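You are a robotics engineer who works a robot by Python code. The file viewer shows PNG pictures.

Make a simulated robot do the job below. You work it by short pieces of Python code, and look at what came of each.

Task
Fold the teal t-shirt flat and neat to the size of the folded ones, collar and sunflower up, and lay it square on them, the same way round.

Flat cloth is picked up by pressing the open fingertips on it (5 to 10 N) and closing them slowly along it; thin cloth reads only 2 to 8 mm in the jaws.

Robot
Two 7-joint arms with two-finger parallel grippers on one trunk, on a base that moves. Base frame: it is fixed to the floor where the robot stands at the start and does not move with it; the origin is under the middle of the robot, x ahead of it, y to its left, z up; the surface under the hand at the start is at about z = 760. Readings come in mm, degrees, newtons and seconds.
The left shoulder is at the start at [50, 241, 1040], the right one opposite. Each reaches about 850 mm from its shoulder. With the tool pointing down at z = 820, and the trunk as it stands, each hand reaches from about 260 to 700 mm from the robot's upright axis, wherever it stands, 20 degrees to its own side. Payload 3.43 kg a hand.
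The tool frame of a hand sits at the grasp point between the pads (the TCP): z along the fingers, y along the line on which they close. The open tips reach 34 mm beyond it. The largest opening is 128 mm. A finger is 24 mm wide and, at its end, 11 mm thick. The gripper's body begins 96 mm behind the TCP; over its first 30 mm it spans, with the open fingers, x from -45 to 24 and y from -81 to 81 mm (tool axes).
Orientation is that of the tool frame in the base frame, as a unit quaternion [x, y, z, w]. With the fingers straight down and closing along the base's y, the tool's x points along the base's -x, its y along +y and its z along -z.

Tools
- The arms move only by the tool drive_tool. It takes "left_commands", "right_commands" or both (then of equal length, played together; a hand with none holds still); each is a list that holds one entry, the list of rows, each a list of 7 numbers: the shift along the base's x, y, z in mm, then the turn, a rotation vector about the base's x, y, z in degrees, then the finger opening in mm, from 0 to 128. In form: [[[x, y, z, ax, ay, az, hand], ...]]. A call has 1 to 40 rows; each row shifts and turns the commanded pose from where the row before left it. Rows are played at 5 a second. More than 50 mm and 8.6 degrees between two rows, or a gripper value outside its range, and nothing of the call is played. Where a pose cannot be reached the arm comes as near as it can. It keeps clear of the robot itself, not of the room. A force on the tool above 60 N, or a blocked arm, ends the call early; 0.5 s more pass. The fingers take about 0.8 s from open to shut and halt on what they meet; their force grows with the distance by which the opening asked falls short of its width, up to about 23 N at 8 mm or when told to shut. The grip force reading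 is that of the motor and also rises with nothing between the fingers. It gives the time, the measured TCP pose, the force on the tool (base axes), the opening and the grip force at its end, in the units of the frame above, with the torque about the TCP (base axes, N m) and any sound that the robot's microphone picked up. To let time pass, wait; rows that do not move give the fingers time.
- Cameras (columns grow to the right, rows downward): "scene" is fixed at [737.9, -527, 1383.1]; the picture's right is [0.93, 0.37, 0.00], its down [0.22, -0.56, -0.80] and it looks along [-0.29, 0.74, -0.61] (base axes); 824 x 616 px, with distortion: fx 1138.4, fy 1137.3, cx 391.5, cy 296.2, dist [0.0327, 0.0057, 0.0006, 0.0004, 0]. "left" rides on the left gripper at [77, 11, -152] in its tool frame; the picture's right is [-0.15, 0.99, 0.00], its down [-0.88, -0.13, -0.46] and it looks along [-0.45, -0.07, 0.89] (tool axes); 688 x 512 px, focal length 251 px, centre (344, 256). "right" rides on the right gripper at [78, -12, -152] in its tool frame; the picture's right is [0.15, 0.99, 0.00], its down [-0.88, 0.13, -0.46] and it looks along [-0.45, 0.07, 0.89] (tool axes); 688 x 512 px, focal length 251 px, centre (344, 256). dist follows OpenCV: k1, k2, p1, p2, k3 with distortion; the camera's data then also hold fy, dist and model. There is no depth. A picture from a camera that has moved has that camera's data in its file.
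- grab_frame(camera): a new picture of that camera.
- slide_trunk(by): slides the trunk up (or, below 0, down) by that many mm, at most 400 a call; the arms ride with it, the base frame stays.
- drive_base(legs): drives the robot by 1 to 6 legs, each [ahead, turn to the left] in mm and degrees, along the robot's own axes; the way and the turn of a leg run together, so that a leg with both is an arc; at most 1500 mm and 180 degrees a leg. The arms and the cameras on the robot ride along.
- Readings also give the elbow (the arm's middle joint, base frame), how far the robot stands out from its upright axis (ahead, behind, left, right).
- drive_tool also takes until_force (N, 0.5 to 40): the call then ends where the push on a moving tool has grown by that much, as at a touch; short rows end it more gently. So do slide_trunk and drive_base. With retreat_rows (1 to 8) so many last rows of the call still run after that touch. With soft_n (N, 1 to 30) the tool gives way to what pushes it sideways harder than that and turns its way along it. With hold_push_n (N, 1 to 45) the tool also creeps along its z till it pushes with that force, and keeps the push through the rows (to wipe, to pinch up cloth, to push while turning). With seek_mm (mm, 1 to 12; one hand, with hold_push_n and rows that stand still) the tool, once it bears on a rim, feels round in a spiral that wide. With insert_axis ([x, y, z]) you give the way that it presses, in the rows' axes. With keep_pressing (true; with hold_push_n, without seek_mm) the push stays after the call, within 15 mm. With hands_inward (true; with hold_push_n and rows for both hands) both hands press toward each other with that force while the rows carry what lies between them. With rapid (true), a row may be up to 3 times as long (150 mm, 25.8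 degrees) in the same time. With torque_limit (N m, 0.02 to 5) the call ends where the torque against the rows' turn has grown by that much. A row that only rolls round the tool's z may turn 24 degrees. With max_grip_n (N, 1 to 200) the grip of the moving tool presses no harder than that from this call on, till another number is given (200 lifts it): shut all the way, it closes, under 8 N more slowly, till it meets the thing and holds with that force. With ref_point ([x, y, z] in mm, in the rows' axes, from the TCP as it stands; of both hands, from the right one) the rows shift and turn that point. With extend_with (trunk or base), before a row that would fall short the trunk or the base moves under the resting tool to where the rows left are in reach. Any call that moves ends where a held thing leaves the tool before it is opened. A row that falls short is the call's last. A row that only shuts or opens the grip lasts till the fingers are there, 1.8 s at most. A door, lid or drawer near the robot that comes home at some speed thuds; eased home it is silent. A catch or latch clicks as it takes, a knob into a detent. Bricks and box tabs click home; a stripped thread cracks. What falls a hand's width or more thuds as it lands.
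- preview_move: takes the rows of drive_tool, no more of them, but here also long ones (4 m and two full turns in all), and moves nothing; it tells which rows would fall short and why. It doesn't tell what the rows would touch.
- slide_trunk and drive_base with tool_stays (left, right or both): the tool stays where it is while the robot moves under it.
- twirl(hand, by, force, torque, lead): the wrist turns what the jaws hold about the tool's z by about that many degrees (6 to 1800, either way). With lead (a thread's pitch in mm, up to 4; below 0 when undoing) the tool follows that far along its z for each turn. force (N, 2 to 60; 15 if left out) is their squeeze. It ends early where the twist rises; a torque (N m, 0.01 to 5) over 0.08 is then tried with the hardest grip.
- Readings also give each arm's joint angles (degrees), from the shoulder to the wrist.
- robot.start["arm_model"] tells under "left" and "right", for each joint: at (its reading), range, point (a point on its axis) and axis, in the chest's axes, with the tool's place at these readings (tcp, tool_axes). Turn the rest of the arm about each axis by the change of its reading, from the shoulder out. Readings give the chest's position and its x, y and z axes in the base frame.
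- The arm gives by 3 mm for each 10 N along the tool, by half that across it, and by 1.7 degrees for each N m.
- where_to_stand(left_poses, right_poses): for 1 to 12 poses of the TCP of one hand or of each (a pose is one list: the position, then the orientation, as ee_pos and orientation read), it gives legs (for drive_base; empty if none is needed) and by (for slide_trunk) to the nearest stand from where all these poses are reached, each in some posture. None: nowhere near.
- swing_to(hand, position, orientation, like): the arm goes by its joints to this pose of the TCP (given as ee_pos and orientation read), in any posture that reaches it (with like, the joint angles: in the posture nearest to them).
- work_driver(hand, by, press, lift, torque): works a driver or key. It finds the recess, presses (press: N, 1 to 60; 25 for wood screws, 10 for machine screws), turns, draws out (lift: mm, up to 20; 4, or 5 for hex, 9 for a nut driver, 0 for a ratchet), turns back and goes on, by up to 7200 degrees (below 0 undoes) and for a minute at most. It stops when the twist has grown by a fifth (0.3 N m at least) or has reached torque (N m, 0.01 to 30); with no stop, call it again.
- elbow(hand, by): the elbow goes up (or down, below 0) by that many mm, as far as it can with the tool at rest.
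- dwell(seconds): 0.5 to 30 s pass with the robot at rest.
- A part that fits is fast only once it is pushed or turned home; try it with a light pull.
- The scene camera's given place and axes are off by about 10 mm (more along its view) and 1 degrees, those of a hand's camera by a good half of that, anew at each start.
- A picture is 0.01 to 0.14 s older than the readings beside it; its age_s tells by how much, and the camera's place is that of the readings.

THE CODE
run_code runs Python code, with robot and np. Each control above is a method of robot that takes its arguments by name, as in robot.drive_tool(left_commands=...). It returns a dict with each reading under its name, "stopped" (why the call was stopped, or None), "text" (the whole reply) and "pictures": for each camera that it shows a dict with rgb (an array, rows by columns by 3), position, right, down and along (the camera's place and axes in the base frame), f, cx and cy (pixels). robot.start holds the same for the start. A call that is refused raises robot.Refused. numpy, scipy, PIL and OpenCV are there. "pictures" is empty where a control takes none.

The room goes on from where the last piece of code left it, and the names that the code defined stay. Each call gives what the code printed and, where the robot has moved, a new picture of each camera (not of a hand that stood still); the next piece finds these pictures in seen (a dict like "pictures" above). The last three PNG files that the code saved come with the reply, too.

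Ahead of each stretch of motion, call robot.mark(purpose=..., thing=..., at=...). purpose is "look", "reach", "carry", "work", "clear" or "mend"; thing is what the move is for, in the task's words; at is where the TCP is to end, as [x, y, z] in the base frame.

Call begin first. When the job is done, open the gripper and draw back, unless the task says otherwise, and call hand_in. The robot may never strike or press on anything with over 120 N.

Request:
begin()

```text
The code runs in /workdir/runs/start0.
t: 0.0
left_ee_pos: [325.9, 181.2, 1002.1]
left_orientation: [-0.001, 1.0, 0.0, 0.0]
left_wrist_force: [0.0, 0.0, 0.0]
left_moment: [0.0, 0.0, 0.0]
left_finger_gap: 128.2
left_gripper_force: 0.0
left_joint angles: [132.8, 47.6, -98.3, 118.8, 126.5, -97.0, 71.5]
left_elbow: [216.0, 457.0, 1190.0]
right_ee_pos: [410.5, -159.8, 1063.0]
right_orientation: [0.0, 1.0, 0.0, 0.0]
right_wrist_force: [0.0, 0.0, 0.0]
right_moment: [0.0, 0.0, 0.0]
right_finger_gap: 128.2
right_gripper_force: 0.0
right_joint angles: [141.7, 32.2, -112.5, 92.4, -47.5, 97.0, -126.0]
right_elbow: [225.0, -391.0, 1249.0]
trunk travel left (down, up): [-211.0, 190.0]
robot x, y, heading: [-0.5, 3.7, 0.2]
stands out: [460.0, 280.0, 520.0, 460.0]
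chest position: [-0.0, 0.0, 1040.0]
chest axes: [[1.0, 0.0, 0.0], [0.0, 1.0, 0.0], [0.0, 0.0, 1.0]]
at 0 s; pictures: scene, right, left
```

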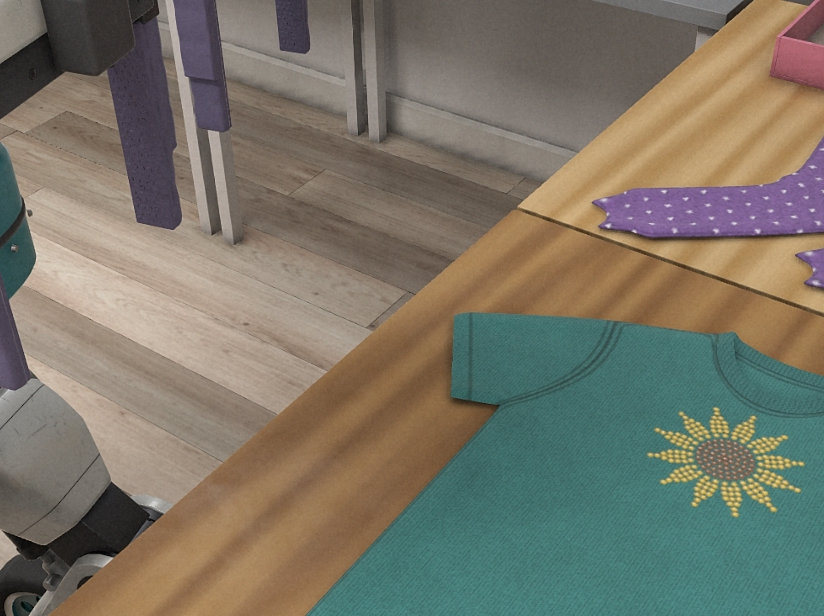

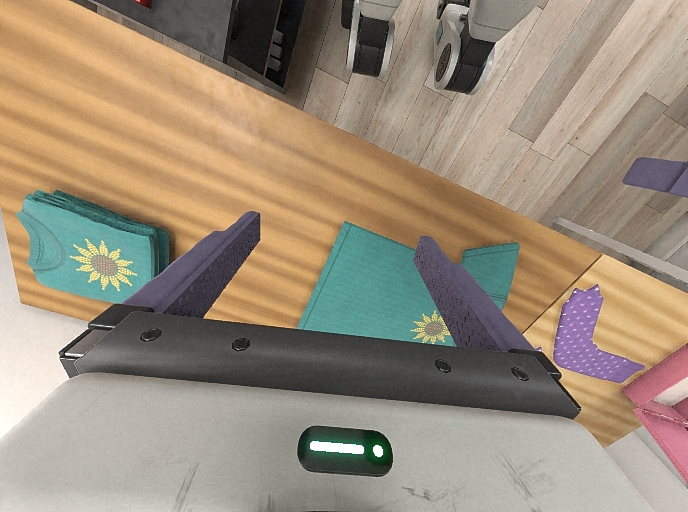

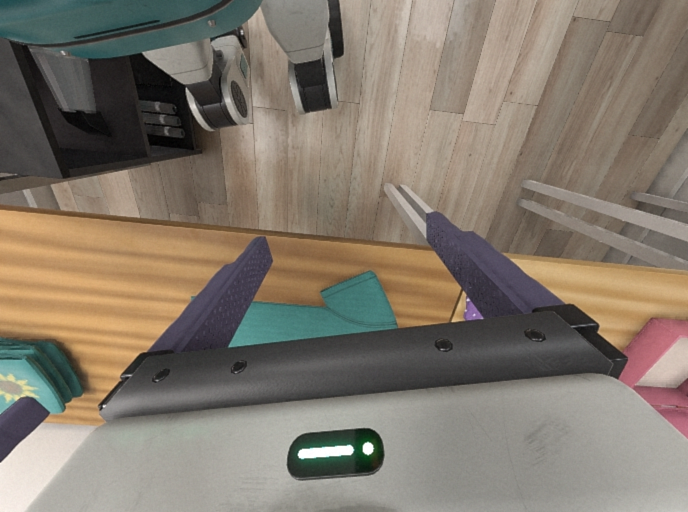

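```python
import cv2, json
from PIL import Image
st=robot.start
print(st.keys())
for k,p in st['pictures'].items():
    print(k,{a:(b if a!='rgb' else b.shape) for a,b in p.items()})
print(st['arm_model'])
def proj(p,P):
    P=np.asarray(P,float); d=P-np.array(p['position'])
    x=d@np.array(p['right']); y=d@np.array(p['down']); z=d@np.array(p['along'])
    u=x/z; v=y/z
    if 'dist' in p and p['dist'] is not None:
        k1,k2,p1,p2,k3=p['dist']; r2=u*u+v*v; f=1+k1*r2+k2*r2*r2+k3*r2**3
        u,v=u*f+2*p1*u*v+p2*(r2+2*u*u), v*f+p1*(r2+2*v*v)+2*p2*u*v
    U=u*p['f']+p['cx']; V=v*p.get('fy',p['f'])+p['cy']
    U=np.where(z>1,U,-1e4)
    return np.stack([U,V],-1)
def ray(p,uv):
    u=(uv[0]-p['cx'])/p['f']; v=(uv[1]-p['cy'])/p.get('fy',p['f'])
    if 'dist' in p and p['dist'] is not None:
        K=np.array([[p['f'],0,p['cx']],[0,p.get('fy',p['f']),p['cy']],[0,0,1]])
        u,v=cv2.undistortPoints(np.array([[uv]],float),K,np.array(p['dist']))[0,0]
    return np.array(p['right'])*u+np.array(p['down'])*v+np.array(p['along'])
def back(p,uv,z=760):
    r=ray(p,uv); o=np.array(p['position']); return o+r*(z-o[2])/r[2]
def ortho(p,x0=200,x1=950,y0=-900,y1=500,z=760,s=1.0,grid=True,step=50):
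    # picture: up = +x, left = +y
    xs=np.arange(x1,x0,-1/s); ys=np.arange(y1,y0,-1/s)
    Y,X=np.meshgrid(ys,xs); P=np.stack([X,Y,np.full_like(X,z)],-1)
    uv=proj(p,P).astype(np.float32)
    im=cv2.remap(np.ascontiguousarray(p['rgb']),uv[...,0],uv[...,1],cv2.INTER_CUBIC)
    if grid:
        ov=im.copy()
        for x in range(int(np.ceil(x0/step)*step),int(x1),step):
            r=int((x1-x)*s); cv2.line(ov,(0,r),(im.shape[1],r),(255,255,255),1)
        for y in range(int(np.ceil(y0/step)*step),int(y1),step):
            c=int((y1-y)*s); cv2.line(ov,(c,0),(c,im.shape[0]),(255,255,255),1)
        im=cv2.addWeighted(im,0.75,ov,0.25,0)
        for x in range(int(np.ceil(x0/step)*step),int(x1),step):
            r=int((x1-x)*s); cv2.putText(im,str(x),(2,r-2),0,0.4,(255,255,0),1)
        for y in range(int(np.ceil(y0/step)*step),int(y1),step):
            c=int((y1-y)*s); cv2.putText(im,str(y),(c+2,12),0,0.4,(255,255,0),1)
    return im
def save(im,n): Image.fromarray(im).save(n)
S0=st['pictures']
for k in S0: save(ortho(S0[k]),f'o_{k}.png')
```

```text
dict_keys(['stopped', 'text', 't', 'left_ee_pos', 'left_orientation', 'left_wrist_force', 'left_moment', 'left_finger_gap', 'left_gripper_force', 'left_joint angles', 'left_elbow', 'right_ee_pos', 'right_orientation', 'right_wrist_force', 'right_moment', 'right_finger_gap', 'right_gripper_force', 'right_joint angles', 'right_elbow', 'trunk travel left (down, up)', 'robot x, y, heading', 'stands out', 'chest position', 'chest axes', 'pictures', 'arm_model'])
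scene {'position': array([ 737.9, -527. , 1383.1]), 'right': array([0.9294, 0.3691, 0.    ]), 'down': array([ 0.2238, -0.5636, -0.7951]), 'along': array([-0.2935,  0.739 , -0.6064]), 'f': 1138.4, 'cx': 391.5, 'cy': 296.2, 'fy': 1137.3, 'dist': array([0.0327, 0.0057, 0.0006, 0.0004, 0.    ]), 'model': 'radial', 'age_s': 0.112, 'rgb': (616, 824, 3)}
right {'position': array([ 333.3, -171.7, 1215.2]), 'right': array([-0.1465,  0.9892,  0.0017]), 'down': array([0.8808, 0.1297, 0.4555]), 'along': array([ 0.4503,  0.0683, -0.8902]), 'f': 250.8, 'cx': 344.0, 'cy': 256.0, 'age_s': 0.042, 'rgb': (512, 688, 3)}
left {'position': array([ 248.4,  192.7, 1155. ]), 'right': array([0.1446, 0.9895, 0.0013]), 'down': array([ 0.8811, -0.1294,  0.4549]), 'along': array([ 0.4502, -0.0647, -0.8906]), 'f': 250.8, 'cx': 344.0, 'cy': 256.0, 'age_s': 0.029, 'rgb': (512, 688, 3)}
{'left': {'at': [132.76, 47.6, -98.26, 118.8, 126.46, -97.04, 71.48], 'range': [[-66.0, 170.0], [-23.0, 147.0], [-147.0, 147.0], [2.0, 144.0], [-164.0, 164.0], [-115.0, 115.0], [-172.0, 172.0]], 'point': [[50.0, 176.8, 0.0], [50.0, 241.2, 0.0], [96.0, 309.8, 42.6], [216.2, 456.7, 149.7], [261.4, 372.9, 173.2], [326.1, 181.1, 198.1], [326.1, 181.1, 143.1]], 'axis': [[0.0, -1.0, 0.0], [-0.679, 0.0, 0.7342], [-0.4951, -0.7384, -0.4578], [0.594, 0.0969, -0.7986], [-0.3172, 0.9405, -0.1218], [-0.9476, -0.3195, 0.0006], [0.0008, -0.0005, 1.0]], 'slides': [False, False, False, False, False, False, False], 'tcp': [325.9, 181.2, -37.9], 'tool_axes': [[-1.0, -0.0019, 0.0008], [-0.0019, 1.0, 0.0005], [-0.0008, 0.0005, -1.0]]}, 'right': {'at': [141.73, 32.22, -112.49, 92.36, -47.51, 97.01, -126.01], 'range': [[-66.0, 170.0], [-23.0, 147.0], [-147.0, 147.0], [2.0, 144.0], [-164.0, 164.0], [-115.0, 115.0], [-172.0, 172.0]], 'point': [[50.0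, -176.7, 0.0], [50.0, -241.1, 0.0], [98.7, -290.7, 61.8], [224.6, -390.8, 208.9], [291.5, -323.7, 234.0], [410.5, -159.9, 259.0], [410.5, -159.9, 204.0]], 'axis': [[0.0, -1.0, 0.0], [0.7851, 0.0, -0.6194], [0.524, -0.5331, 0.6642], [-0.599, 0.3237, 0.7324], [0.5834, 0.8029, 0.1223], [-0.8091, 0.5877, 0.0007], [-0.0004, 0.0007, -1.0]], 'slides': [False, False, False, False, False, False, False], 'tcp': [410.4, -159.7, 23.0], 'tool_axes': [[-1.0, -0.0002, 0.0004], [-0.0002, 1.0, 0.0007], [-0.0004, 0.0007, -1.0]]}}
at 0 s; pictures: o_scene.png, o_right.png, o_left.png
```

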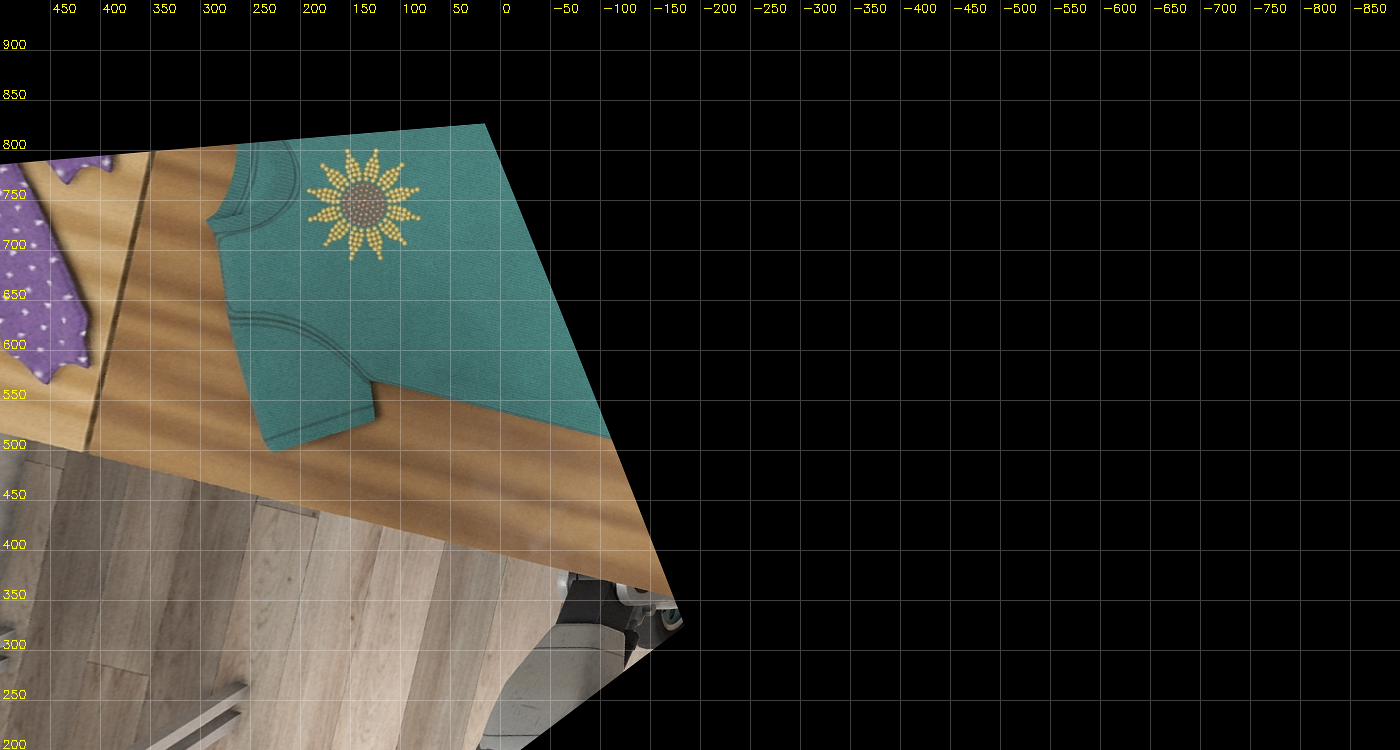

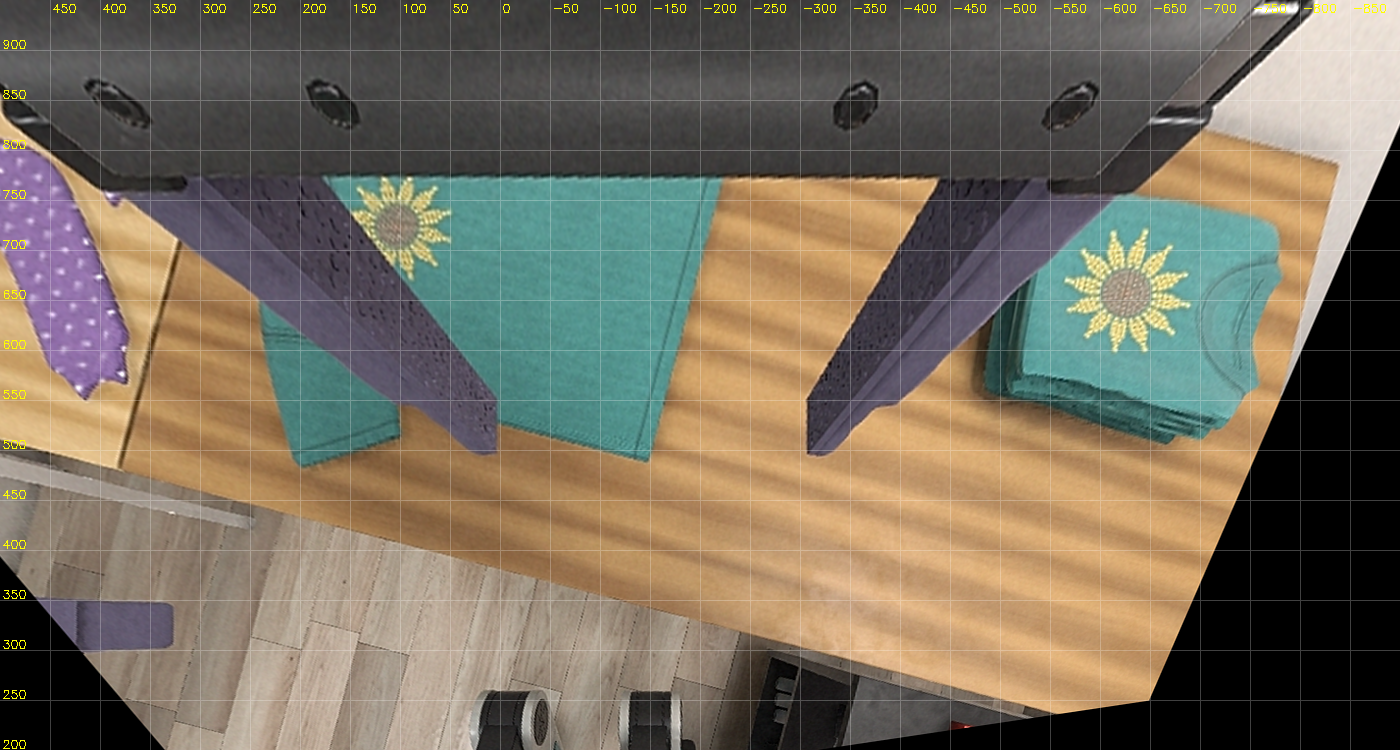

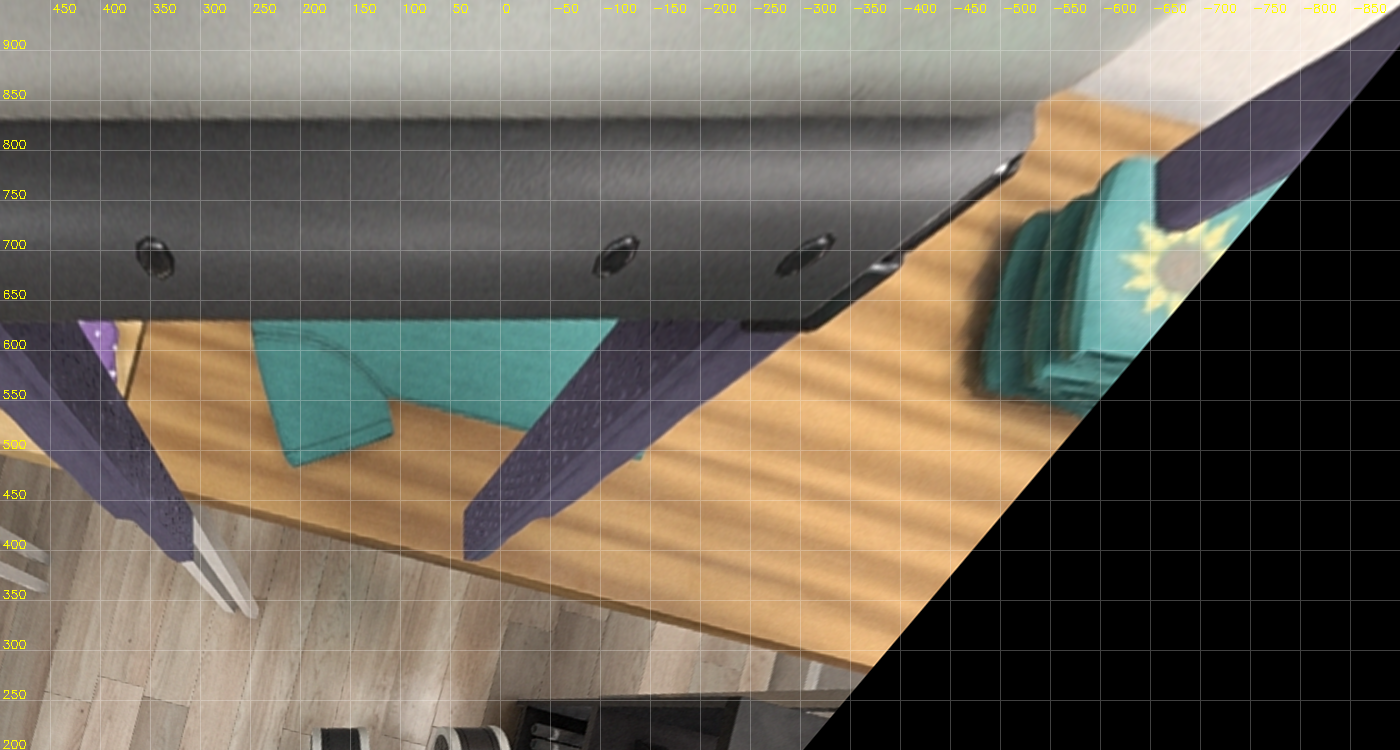

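```python
def crop(p,x0,y0,x1,y1,s):
    im=p['rgb'][y0:y1,x0:x1]; return cv2.resize(im,None,fx=s,fy=s,interpolation=cv2.INTER_CUBIC)
save(crop(S0['right'],0,160,220,340,6),'a.png')
save(crop(S0['left'],0,310,130,440,8),'b.png')
save(crop(S0['scene'],420,270,824,560,3),'c.png')
```

```text
at 0 s; pictures: a.png, b.png, c.png
```

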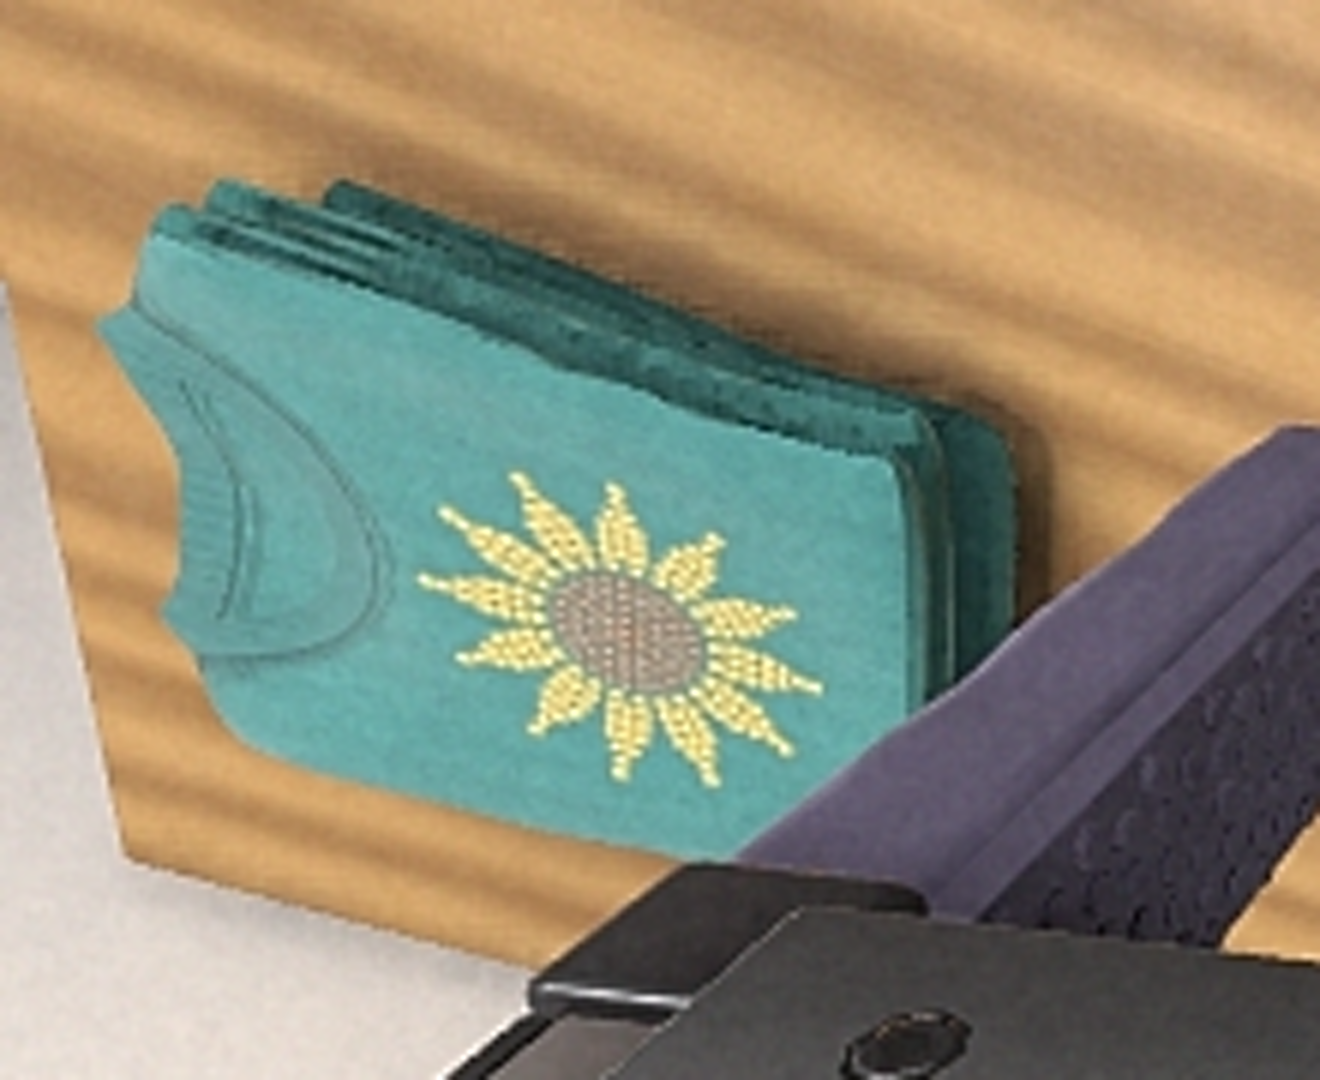

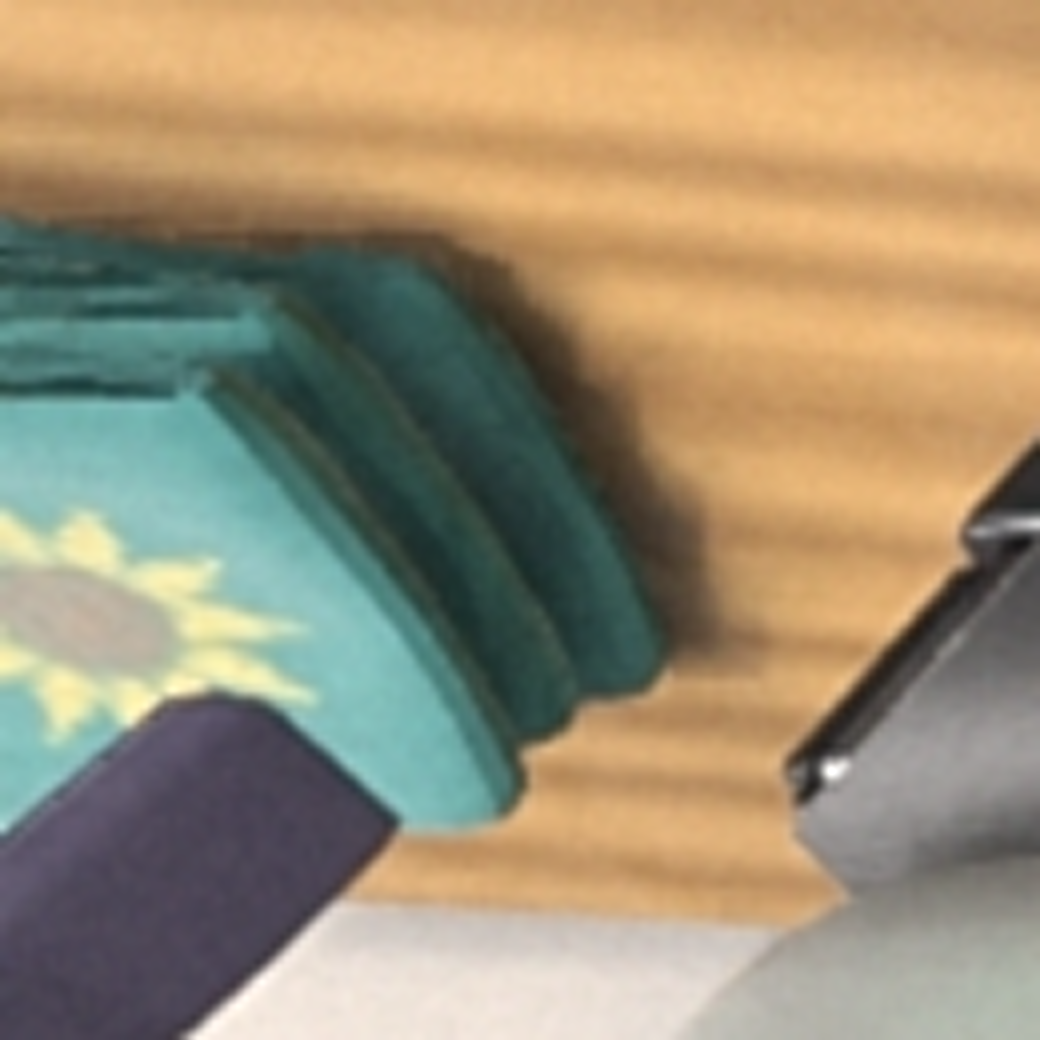

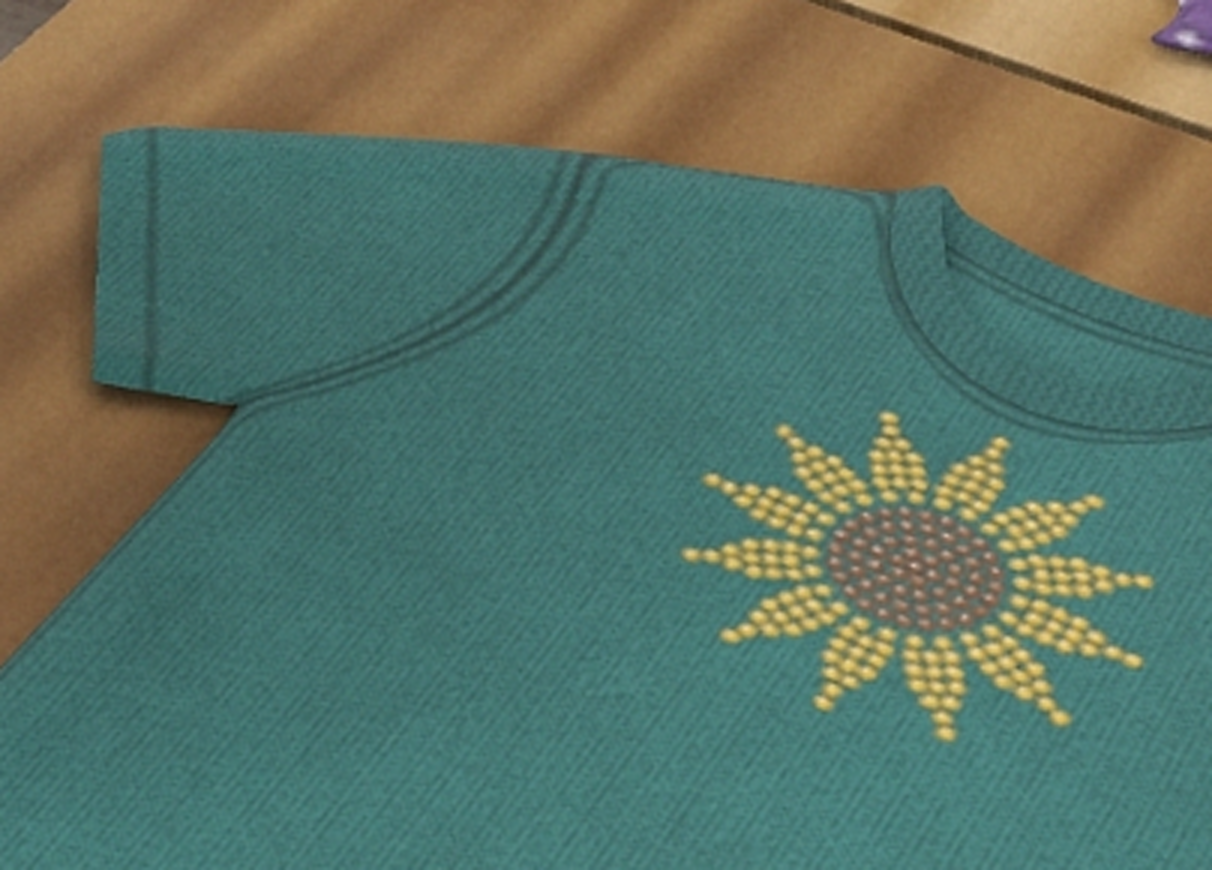

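```python
def tri(obs):
    A=np.zeros((3,3)); b=np.zeros(3)
    for p,uv in obs:
        r=ray(p,uv); r/=np.linalg.norm(r); M=np.eye(3)-np.outer(r,r); A+=M; b+=M@np.array(p['position'])
    X=np.linalg.solve(A,b)
    return X,[np.round(proj(p,X)-np.array(uv),1) for p,uv in obs]
def c2(x,y,x0,y0,s): return (x0+(x+.5)/s-.5,y0+(y+.5)/s-.5)
print('stack flower',tri([(S0['right'],c2(628,633,0,160,6)),(S0['left'],c2(85,622,0,310,8))]))
print('stack corner',tri([(S0['right'],c2(892,460,0,160,6)),(S0['left'],c2(195,395,0,310,8))]))
th=np.radians(-13.8)
def mkframe(th): return np.array([np.cos(th),np.sin(th),0]),np.array([-np.sin(th),np.cos(th),0])
EA,EL=mkframe(th)   # ahead, left of the table
def T(P): P=np.asarray(P); return np.array([P@EA,P@EL,P[2]])
def B(a,l,z): return a*EA+l*EL+np.array([0,0,z])
def orthoT(p,a0=300,a1=1050,l0=-750,l1=650,z=760,s=1.0,grid=True,step=50):
    xs=np.arange(a1,a0,-1/s); ys=np.arange(l1,l0,-1/s)
    Y,X=np.meshgrid(ys,xs); P=X[...,None]*EA+Y[...,None]*EL+np.array([0,0,z])
    uv=proj(p,P).astype(np.float32)
    im=cv2.remap(np.ascontiguousarray(p['rgb']),uv[...,0],uv[...,1],cv2.INTER_CUBIC)
    if grid:
        ov=im.copy()
        for x in range(int(np.ceil(a0/step)*step),int(a1),step):
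            r=int(round((a1-x)*s)); cv2.line(ov,(0,r),(im.shape[1],r),(255,255,255),1)
        for y in range(int(np.ceil(l0/step)*step),int(l1),step):
            c=int(round((l1-y)*s)); cv2.line(ov,(c,0),(c,im.shape[0]),(255,255,255),1)
        im=cv2.addWeighted(im,0.75,ov,0.25,0)
        for x in range(int(np.ceil(a0/step)*step),int(a1),step):
            r=int((a1-x)*s); cv2.putText(im,str(x),(2,r-2),0,0.4,(255,255,0),1)
        for y in range(int(np.ceil(l0/step)*step),int(l1),step):
            c=int((l1-y)*s); cv2.putText(im,str(y),(c+2,12),0,0.4,(255,255,0),1)
    return im
save(orthoT(S0['right'],300,1050,-750,650),'a.png')
save(orthoT(S0['right'],600,950,-650,-250,z=805,s=3),'b.png')
save(orthoT(S0['scene'],350,900,0,600,s=2),'c.png')
```

```text
stack flower (array([ 628.54953623, -580.59235544,  805.25912157]), [array([0.4, 1.7]), array([-0.8, -1.4])])
stack corner (array([ 553.39466459, -484.69525728,  808.44183761]), [array([0.4, 1.5]), array([-0.8, -1.2])])
at 0 s; pictures: a.png, b.png, c.png
```

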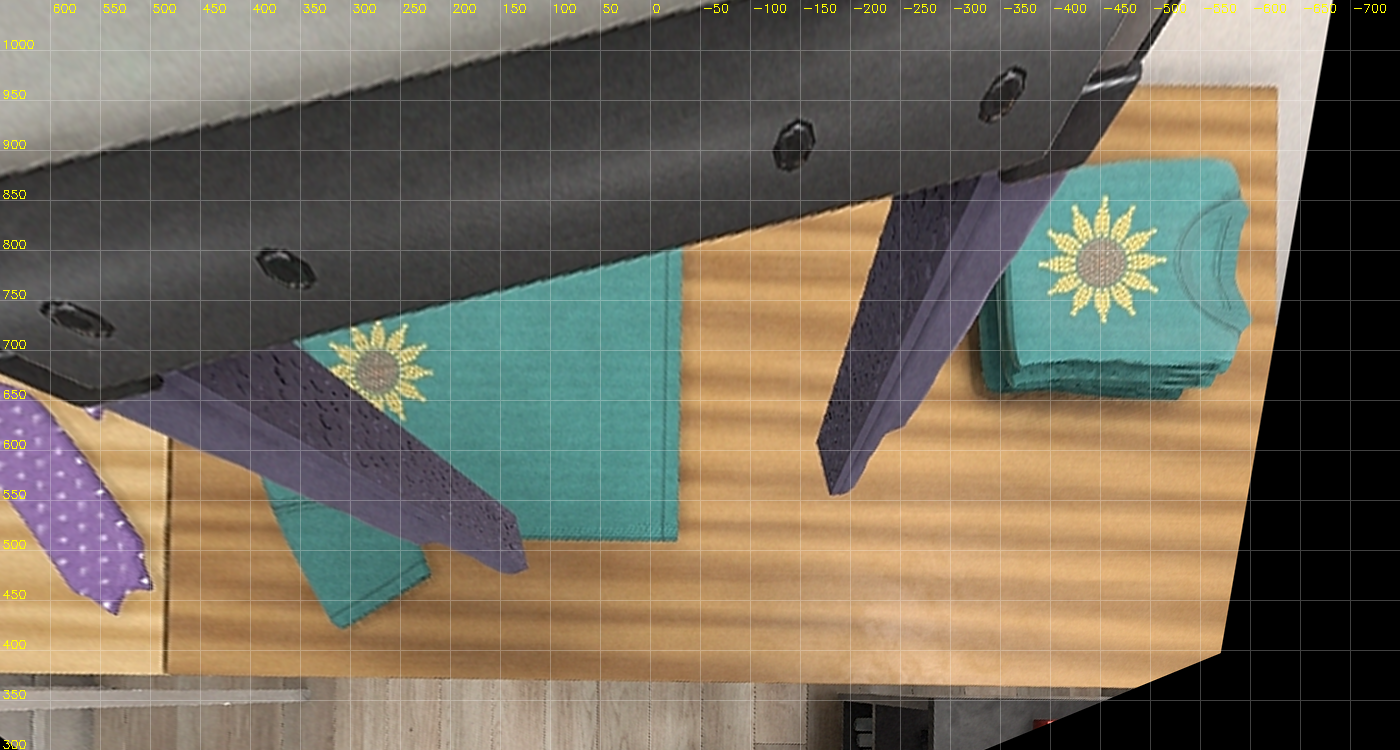

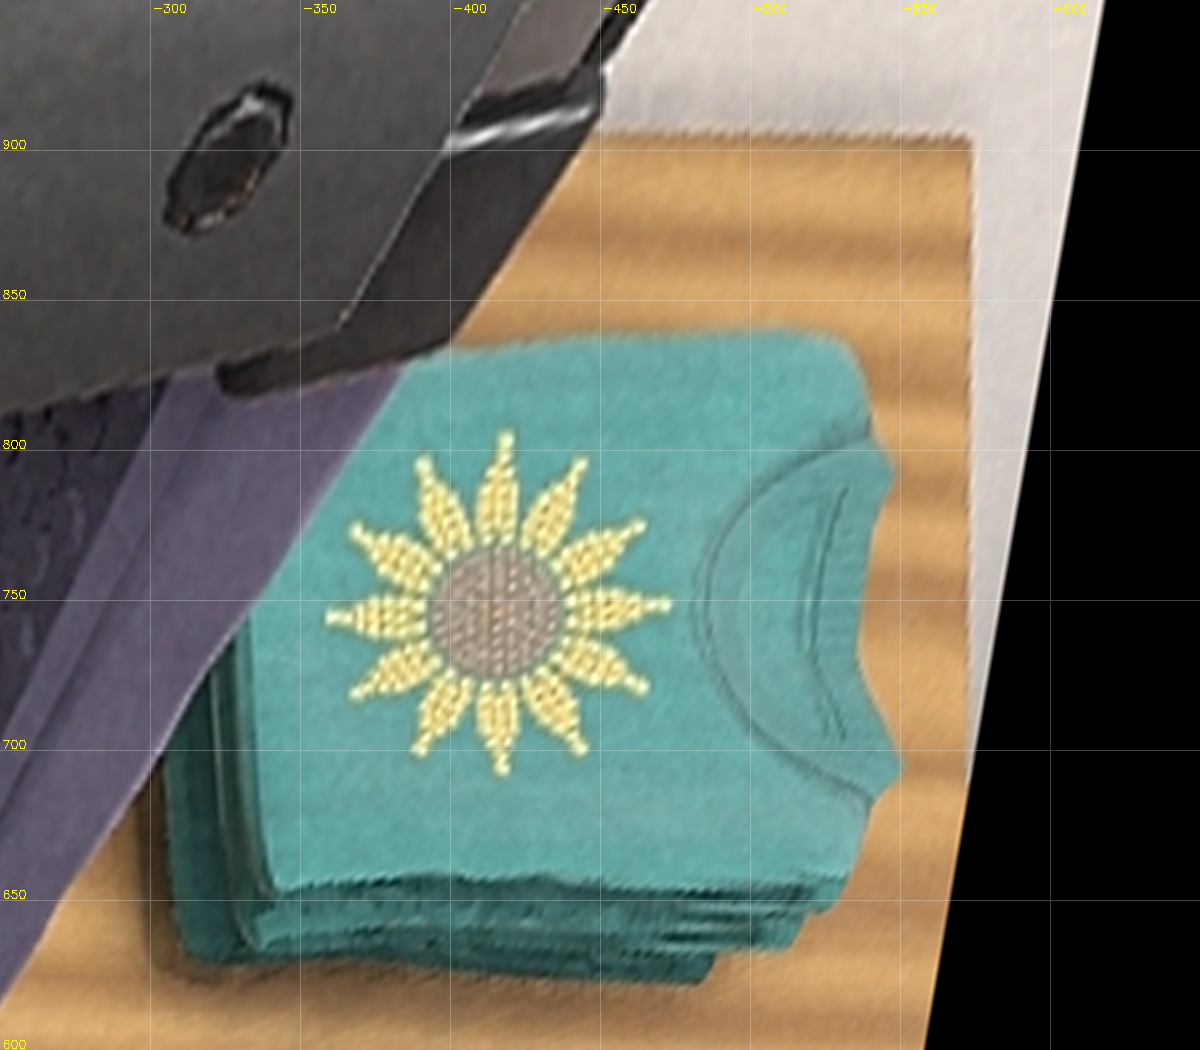

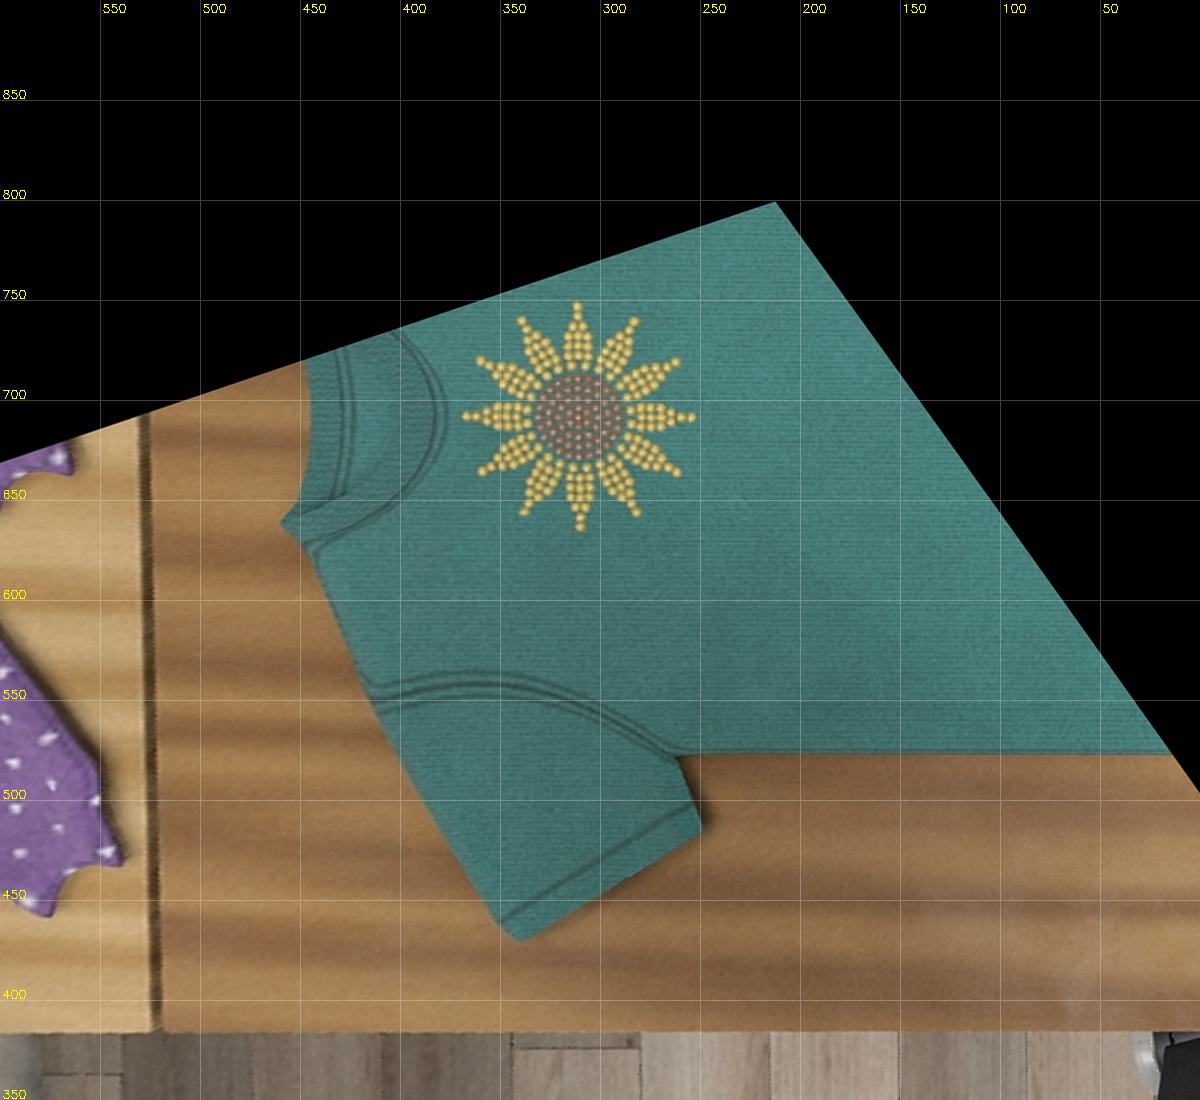

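```python
save(crop(S0['right'],100,0,560,200,3),'a.png')
save(crop(S0['left'],0,0,400,240,3.5),'b.png')
save(crop(S0['scene'],0,0,420,616,2),'c.png')
```

```text
at 0 s; pictures: a.png, b.png, c.png
```

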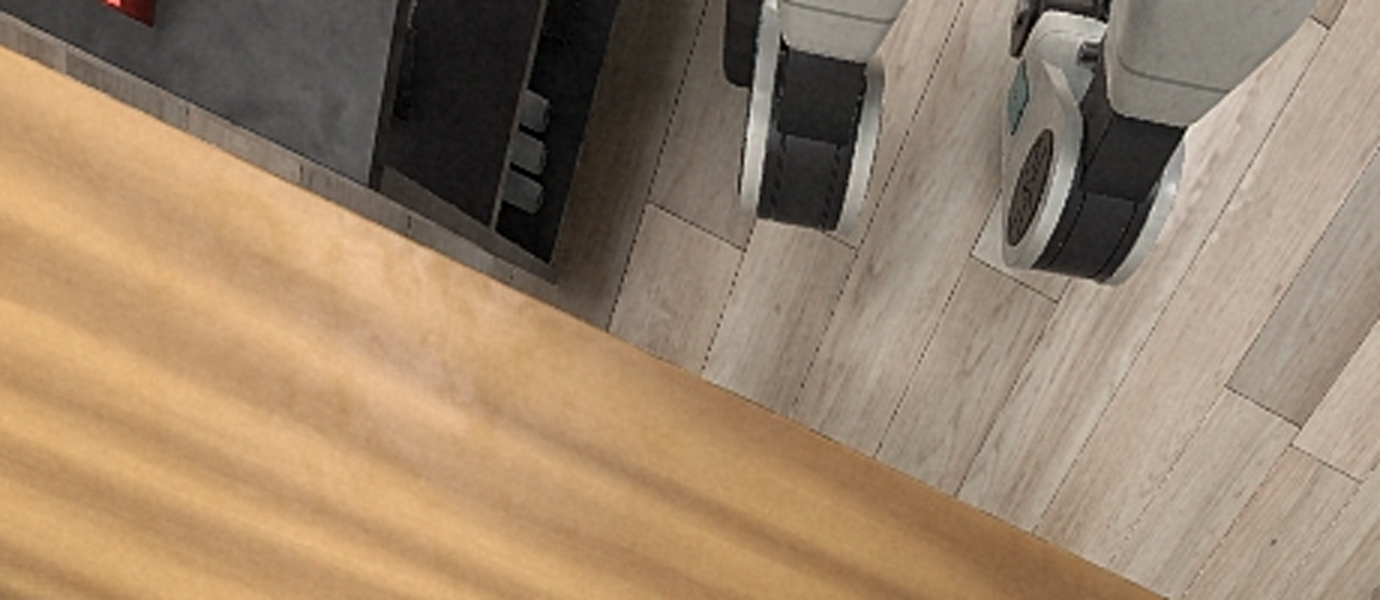

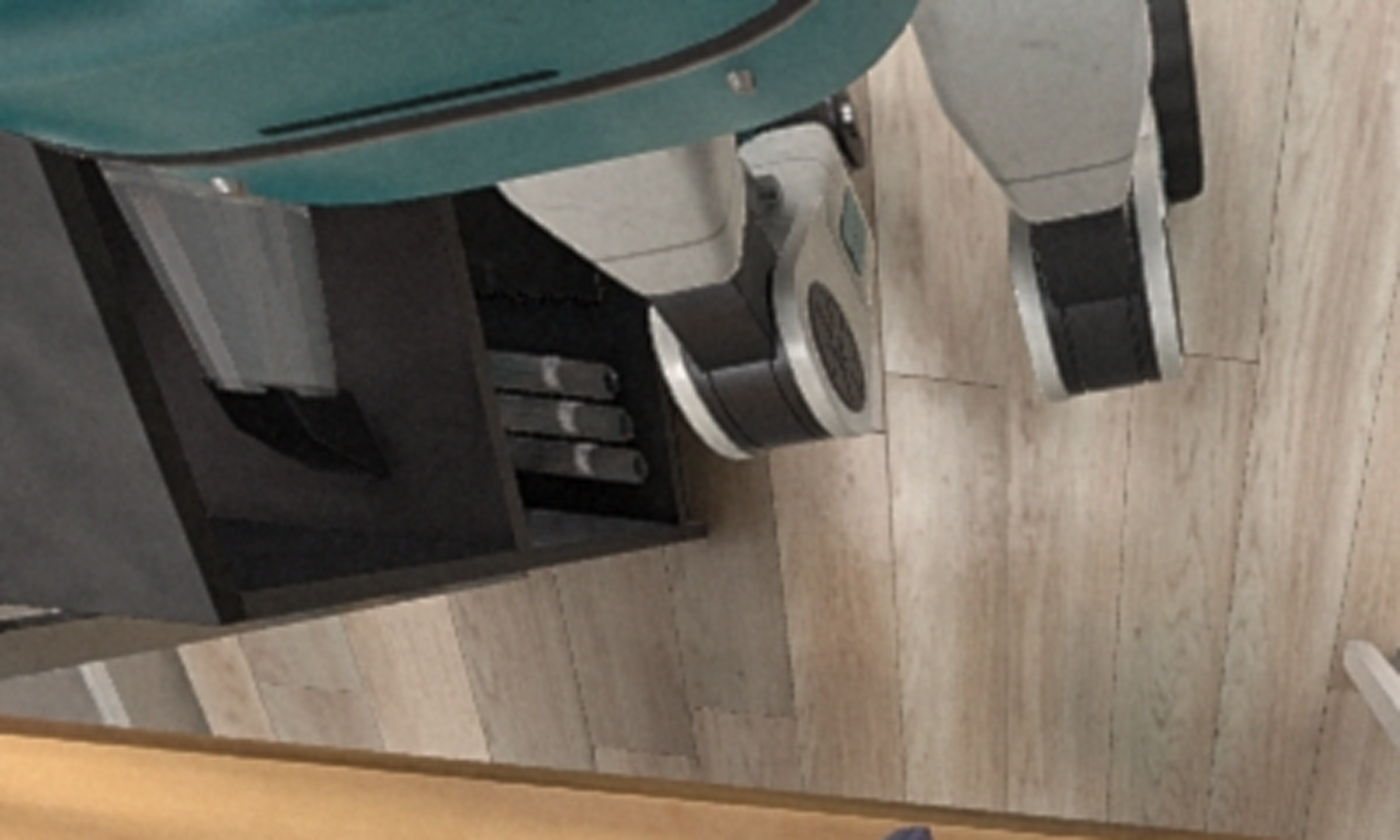

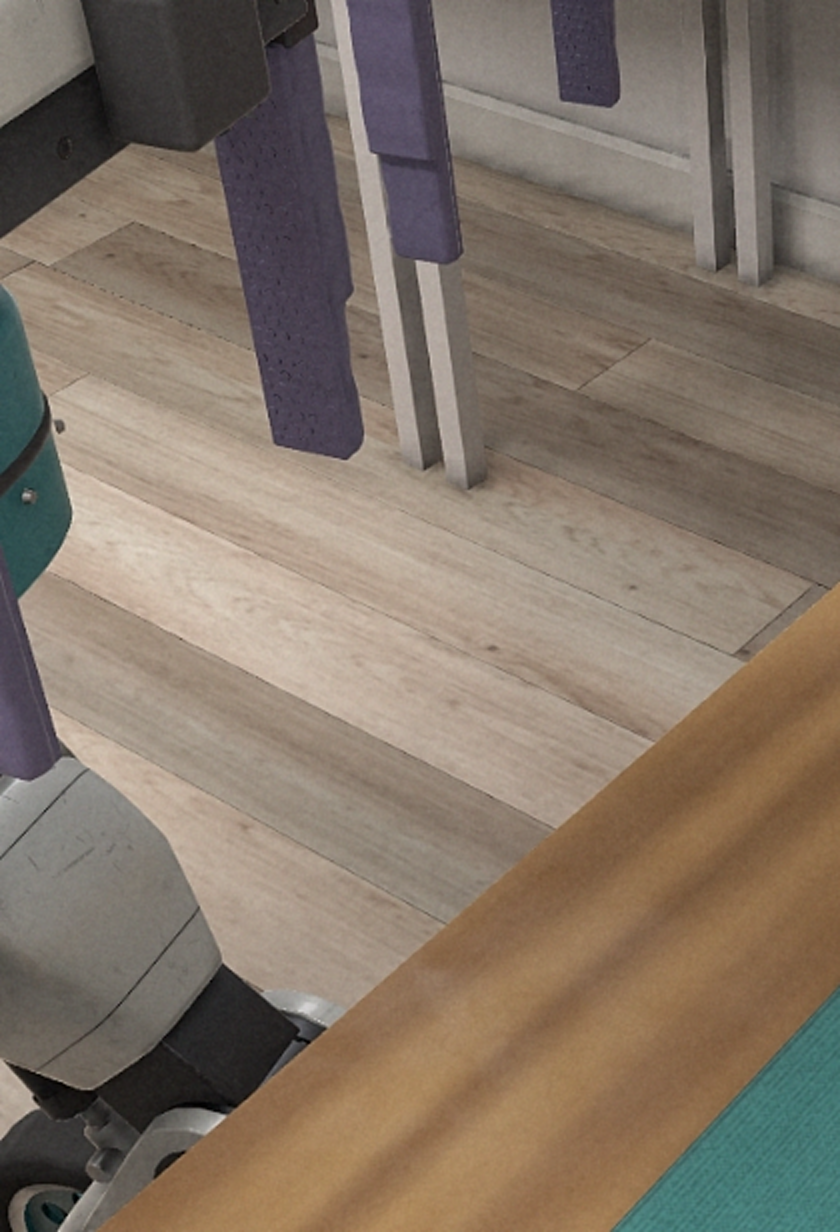

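```python
R_=lambda x,y:(S0['right'],c2(x,y,100,0,3)); L_=lambda x,y:(S0['left'],c2(x,y,0,0,3.5)); C_=lambda x,y:(S0['scene'],c2(x,y,0,0,2))
for n,o in [('cab floor corner',[R_(556,283),L_(706,535)]),('cab top corner',[R_(368,188),L_(220,622)]),('knee L',[R_(1072,277),L_(1105,390)]),('knee R',[R_(797,225),L_(792,443)]),
  ('knee hub L',[R_(1097,200),L_(1103,300)]),('chest screw L',[L_(740,80),C_(58,426)]),('chest screw R',[L_(225,186),C_(28,496)])]:
    X,e=tri(o); print(n,X.round(),T(X).round(),e)
print(back(S0['left'],c2(1355,645,0,0,3.5),0), back(S0['scene'],c2(465,485,0,0,2),0))
print(back(S0['left'],c2(35,140,0,0,3.5),600),back(S0['left'],c2(455,195,0,0,3.5),300))
```

```text
cab floor corner [ 250. -427.   -8.] [ 344. -355.   -8.] [array([0.2, 1. ]), array([-0.5, -0.8])]
cab top corner [ 254. -430.  588.] [ 349. -357.  588.] [array([0.1, 0.5]), array([-0.4, -0.4])]
knee L [200. 125. 394.] [164. 169. 394.] [array([ 0.1, -0.5]), array([0.2, 0.4])]
knee R [ 196. -131.  369.] [222. -80. 369.] [array([0. , 0.3]), array([-0.2, -0.3])]
knee hub L [140. 133. 378.] [104. 162. 378.] [array([-0.1,  0.4]), array([-0.2, -0.5])]
chest screw L [160.  96. 869.] [132. 131. 869.] [array([ 8.7, 11.2]), array([-10.6,  -3.3])]
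chest screw R [195.   9. 912.] [187.  55. 912.] [array([47.5, 39.3]), array([-38.7, -17.7])]
[499.13801829 352.51859546   0.        ] [-317.77213044 1209.78807632    0.        ]
[  31.25217545 -356.88901798  600.        ] [  -9.1812074  -356.74064942  300.        ]
at 0 s; pictures: none, as the robot has not moved
```

```python
from scipy.spatial.transform import Rotation as Rot
from scipy.optimize import least_squares
def at_axis(p,uv,ax,val):
    r=ray(p,uv); o=np.array(p['position']); return o+r*(val-o[ax])/r[ax]
for uv in [(29,213),(14,248),(35,260),(10,298)]:
    print(uv,[at_axis(S0['scene'],uv,1,y).round() for y in (-60,0,60,120)])
for uv in [(740,80),(225,186),(350,205),(600,165),(870,70)]:
    print(uv,[back(S0['left'],c2(*uv,0,0,3.5),z).round() for z in (950,900,850,760)])
print('wheel R',[back(S0['right'],c2(722,70,100,0,3),z).round() for z in (100,200)],'wheel L',[back(S0['left'],c2(1203,190,0,0,3.5),z).round() for z in (100,200)])
AM=st['arm_model']
def fk(side,q):
    m=AM[side]; R=np.eye(3); t=np.zeros(3); pts=[]
    for i in range(7):
        p=np.array(m['point'][i]); ax=np.array(m['axis'][i]); ax=ax/np.linalg.norm(ax)
        pts.append(R@p+t)
        Ri=Rot.from_rotvec(ax*np.radians(q[i]-m['at'][i])).as_matrix()
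        t=R@(p-Ri@p)+t; R=R@Ri
    return R@np.array(m['tcp'])+t, R@np.array(m['tool_axes']).T, np.array(pts)
for s in ('left','right'):
    P,R,pts=fk(s,AM[s]['at']); print(s,np.linalg.norm(pts[3]-pts[1]),np.linalg.norm(pts[5]-pts[3]),np.linalg.norm(P-pts[5]))
    q=list(AM[s]['at']); q[3]=2; P,R,pts=fk(s,q); print(' max',np.linalg.norm(pts[5]-pts[1]))
    q[3]=144; P,R,pts=fk(s,q); print(' min',np.linalg.norm(pts[5]-pts[1]))
```

```text
(29, 213) [array([312., -60., 997.]), array([257.,   0., 947.]), array([202.,  60., 898.]), array([148., 120., 848.])]
(14, 248) [array([293., -60., 966.]), array([236.,   0., 912.]), array([179.,  60., 858.]), array([122., 120., 805.])]
(35, 260) [array([308., -60., 960.]), array([253.,   0., 906.]), array([197.,  60., 851.]), array([142., 120., 797.])]
(10, 298) [array([279., -60., 922.]), array([221.,   0., 862.]), array([162.,  60., 803.]), array([103., 120., 744.])]
(740, 80) [array([179., 120., 950.]), array([162., 102., 900.]), array([145.,  84., 850.]), array([114.,  52., 760.])]
(225, 186) [array([179.,  20., 950.]), array([162., -23., 900.]), array([146., -65., 850.]), array([ 115., -141.,  760.])]
(350, 205) [array([185.,  41., 950.]), array([170.,   4., 900.]), array([154., -33., 850.]), array([ 127., -100.,  760.])]
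(600, 165) [array([186.,  90., 950.]), array([171.,  64., 900.]), array([156.,  39., 850.]), array([129.,  -6., 760.])]
(870, 70) [array([181., 143., 950.]), array([164., 131., 900.]), array([148., 119., 850.]), array([118.,  97., 760.])]
wheel R [array([  23., -228.,  100.]), array([  51., -223.,  200.])] wheel L [array([ 30., 224., 100.]), array([ 51., 221., 200.])]
left 310.6006761100175 300.62589708805865 236.00010593217962
 max 610.5165167927913
 min 226.8061712734508
right 310.6999517219145 300.6387034298811 236.00010593217962
 max 610.6364014768674
 min 226.69788873925023
at 0 s; pictures: none, as the robot has not moved
```

```python
th=np.radians(-14.4); EA,EL=mkframe(th); EZ=np.array([0,0,1.])
last=st
def show(r):
    global last; last=r
    print('stopped:',r['stopped'],'t',r['t'])
    for s in ('left','right'):
        if s+'_ee_pos' in r:
            R=Rot.from_quat(r[s+'_orientation']).as_matrix()
            print(s,'T',T(r[s+'_ee_pos']).round(1),'z',T(R[:,2]).round(2),'x',T(R[:,0]).round(2),'F',T(r[s+'_wrist_force']).round(1),'gap',r[s+'_finger_gap'],'gf',r[s+'_gripper_force'],'q',r[s+'_joint angles'],'elb',T(r[s+'_elbow']).round())
    print('chest',T(r['chest position']).round(1),'base',r['robot x, y, heading'])
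robot.mark(purpose='reach',thing='teal t-shirt',at=B(770,175,800).tolist())
r=robot.drive_base(legs=[[40,-35],[143,20.4]])
show(r); print(r['text'])
```

```text
stopped: None t 3.4
left T [ 509.1  152.8 1002.1] z [-0. -0. -1.] x [-1.  0.  0.] F [ 0.2 -0.  -0.2] gap 128.2 gf 0.0 q [132.7, 47.7, -98.2, 118.7, 126.4, -97.1, 71.4] elb [ 400.  428. 1189.]
right T [ 592.  -188.8 1063.1] z [ 0.  0. -1.] x [-1.  0.  0.] F [-1.3  1.3  0.4] gap 128.2 gf 0.2 q [141.6, 32.3, -112.3, 92.4, -47.6, 97.1, -125.9] elb [ 405. -419. 1249.]
chest [ 182.2  -27.6 1040. ] base [170.8, -73.2, -14.6]
t: 3.4
left_ee_pos: [531.1, 21.4, 1002.1]
left_orientation: [0.126, 0.992, 0.0, -0.001]
left_wrist_force: [0.2, -0.1, -0.2]
left_moment: [0.04, 0.0, 0.04]
left_finger_gap: 128.2
left_gripper_force: 0.0
left_joint angles: [132.7, 47.7, -98.2, 118.7, 126.4, -97.1, 71.4]
left_elbow: [494.0, 315.0, 1189.0]
right_ee_pos: [526.4, -330.1, 1063.1]
right_orientation: [0.127, 0.992, 0.0, 0.0]
right_wrist_force: [-0.9, 1.6, 0.4]
right_moment: [-0.23, -0.25, 0.0]
right_finger_gap: 128.2
right_gripper_force: 0.2
right_joint angles: [141.6, 32.3, -112.3, 92.4, -47.6, 97.1, -125.9]
right_elbow: [288.0, -507.0, 1249.0]
trunk travel left (down, up): [-211.0, 190.0]
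robot x, y, heading: [170.8, -73.2, -14.6]
stands out: [460.0, 280.0, 520.0, 460.0]
chest position: [169.6, -72.0, 1040.0]
chest axes: [[0.9676, -0.2523, -0.0002], [0.2523, 0.9676, -0.0002], [0.0003, 0.0002, 1.0]]
at 3 s; pictures: scene, right, left
```

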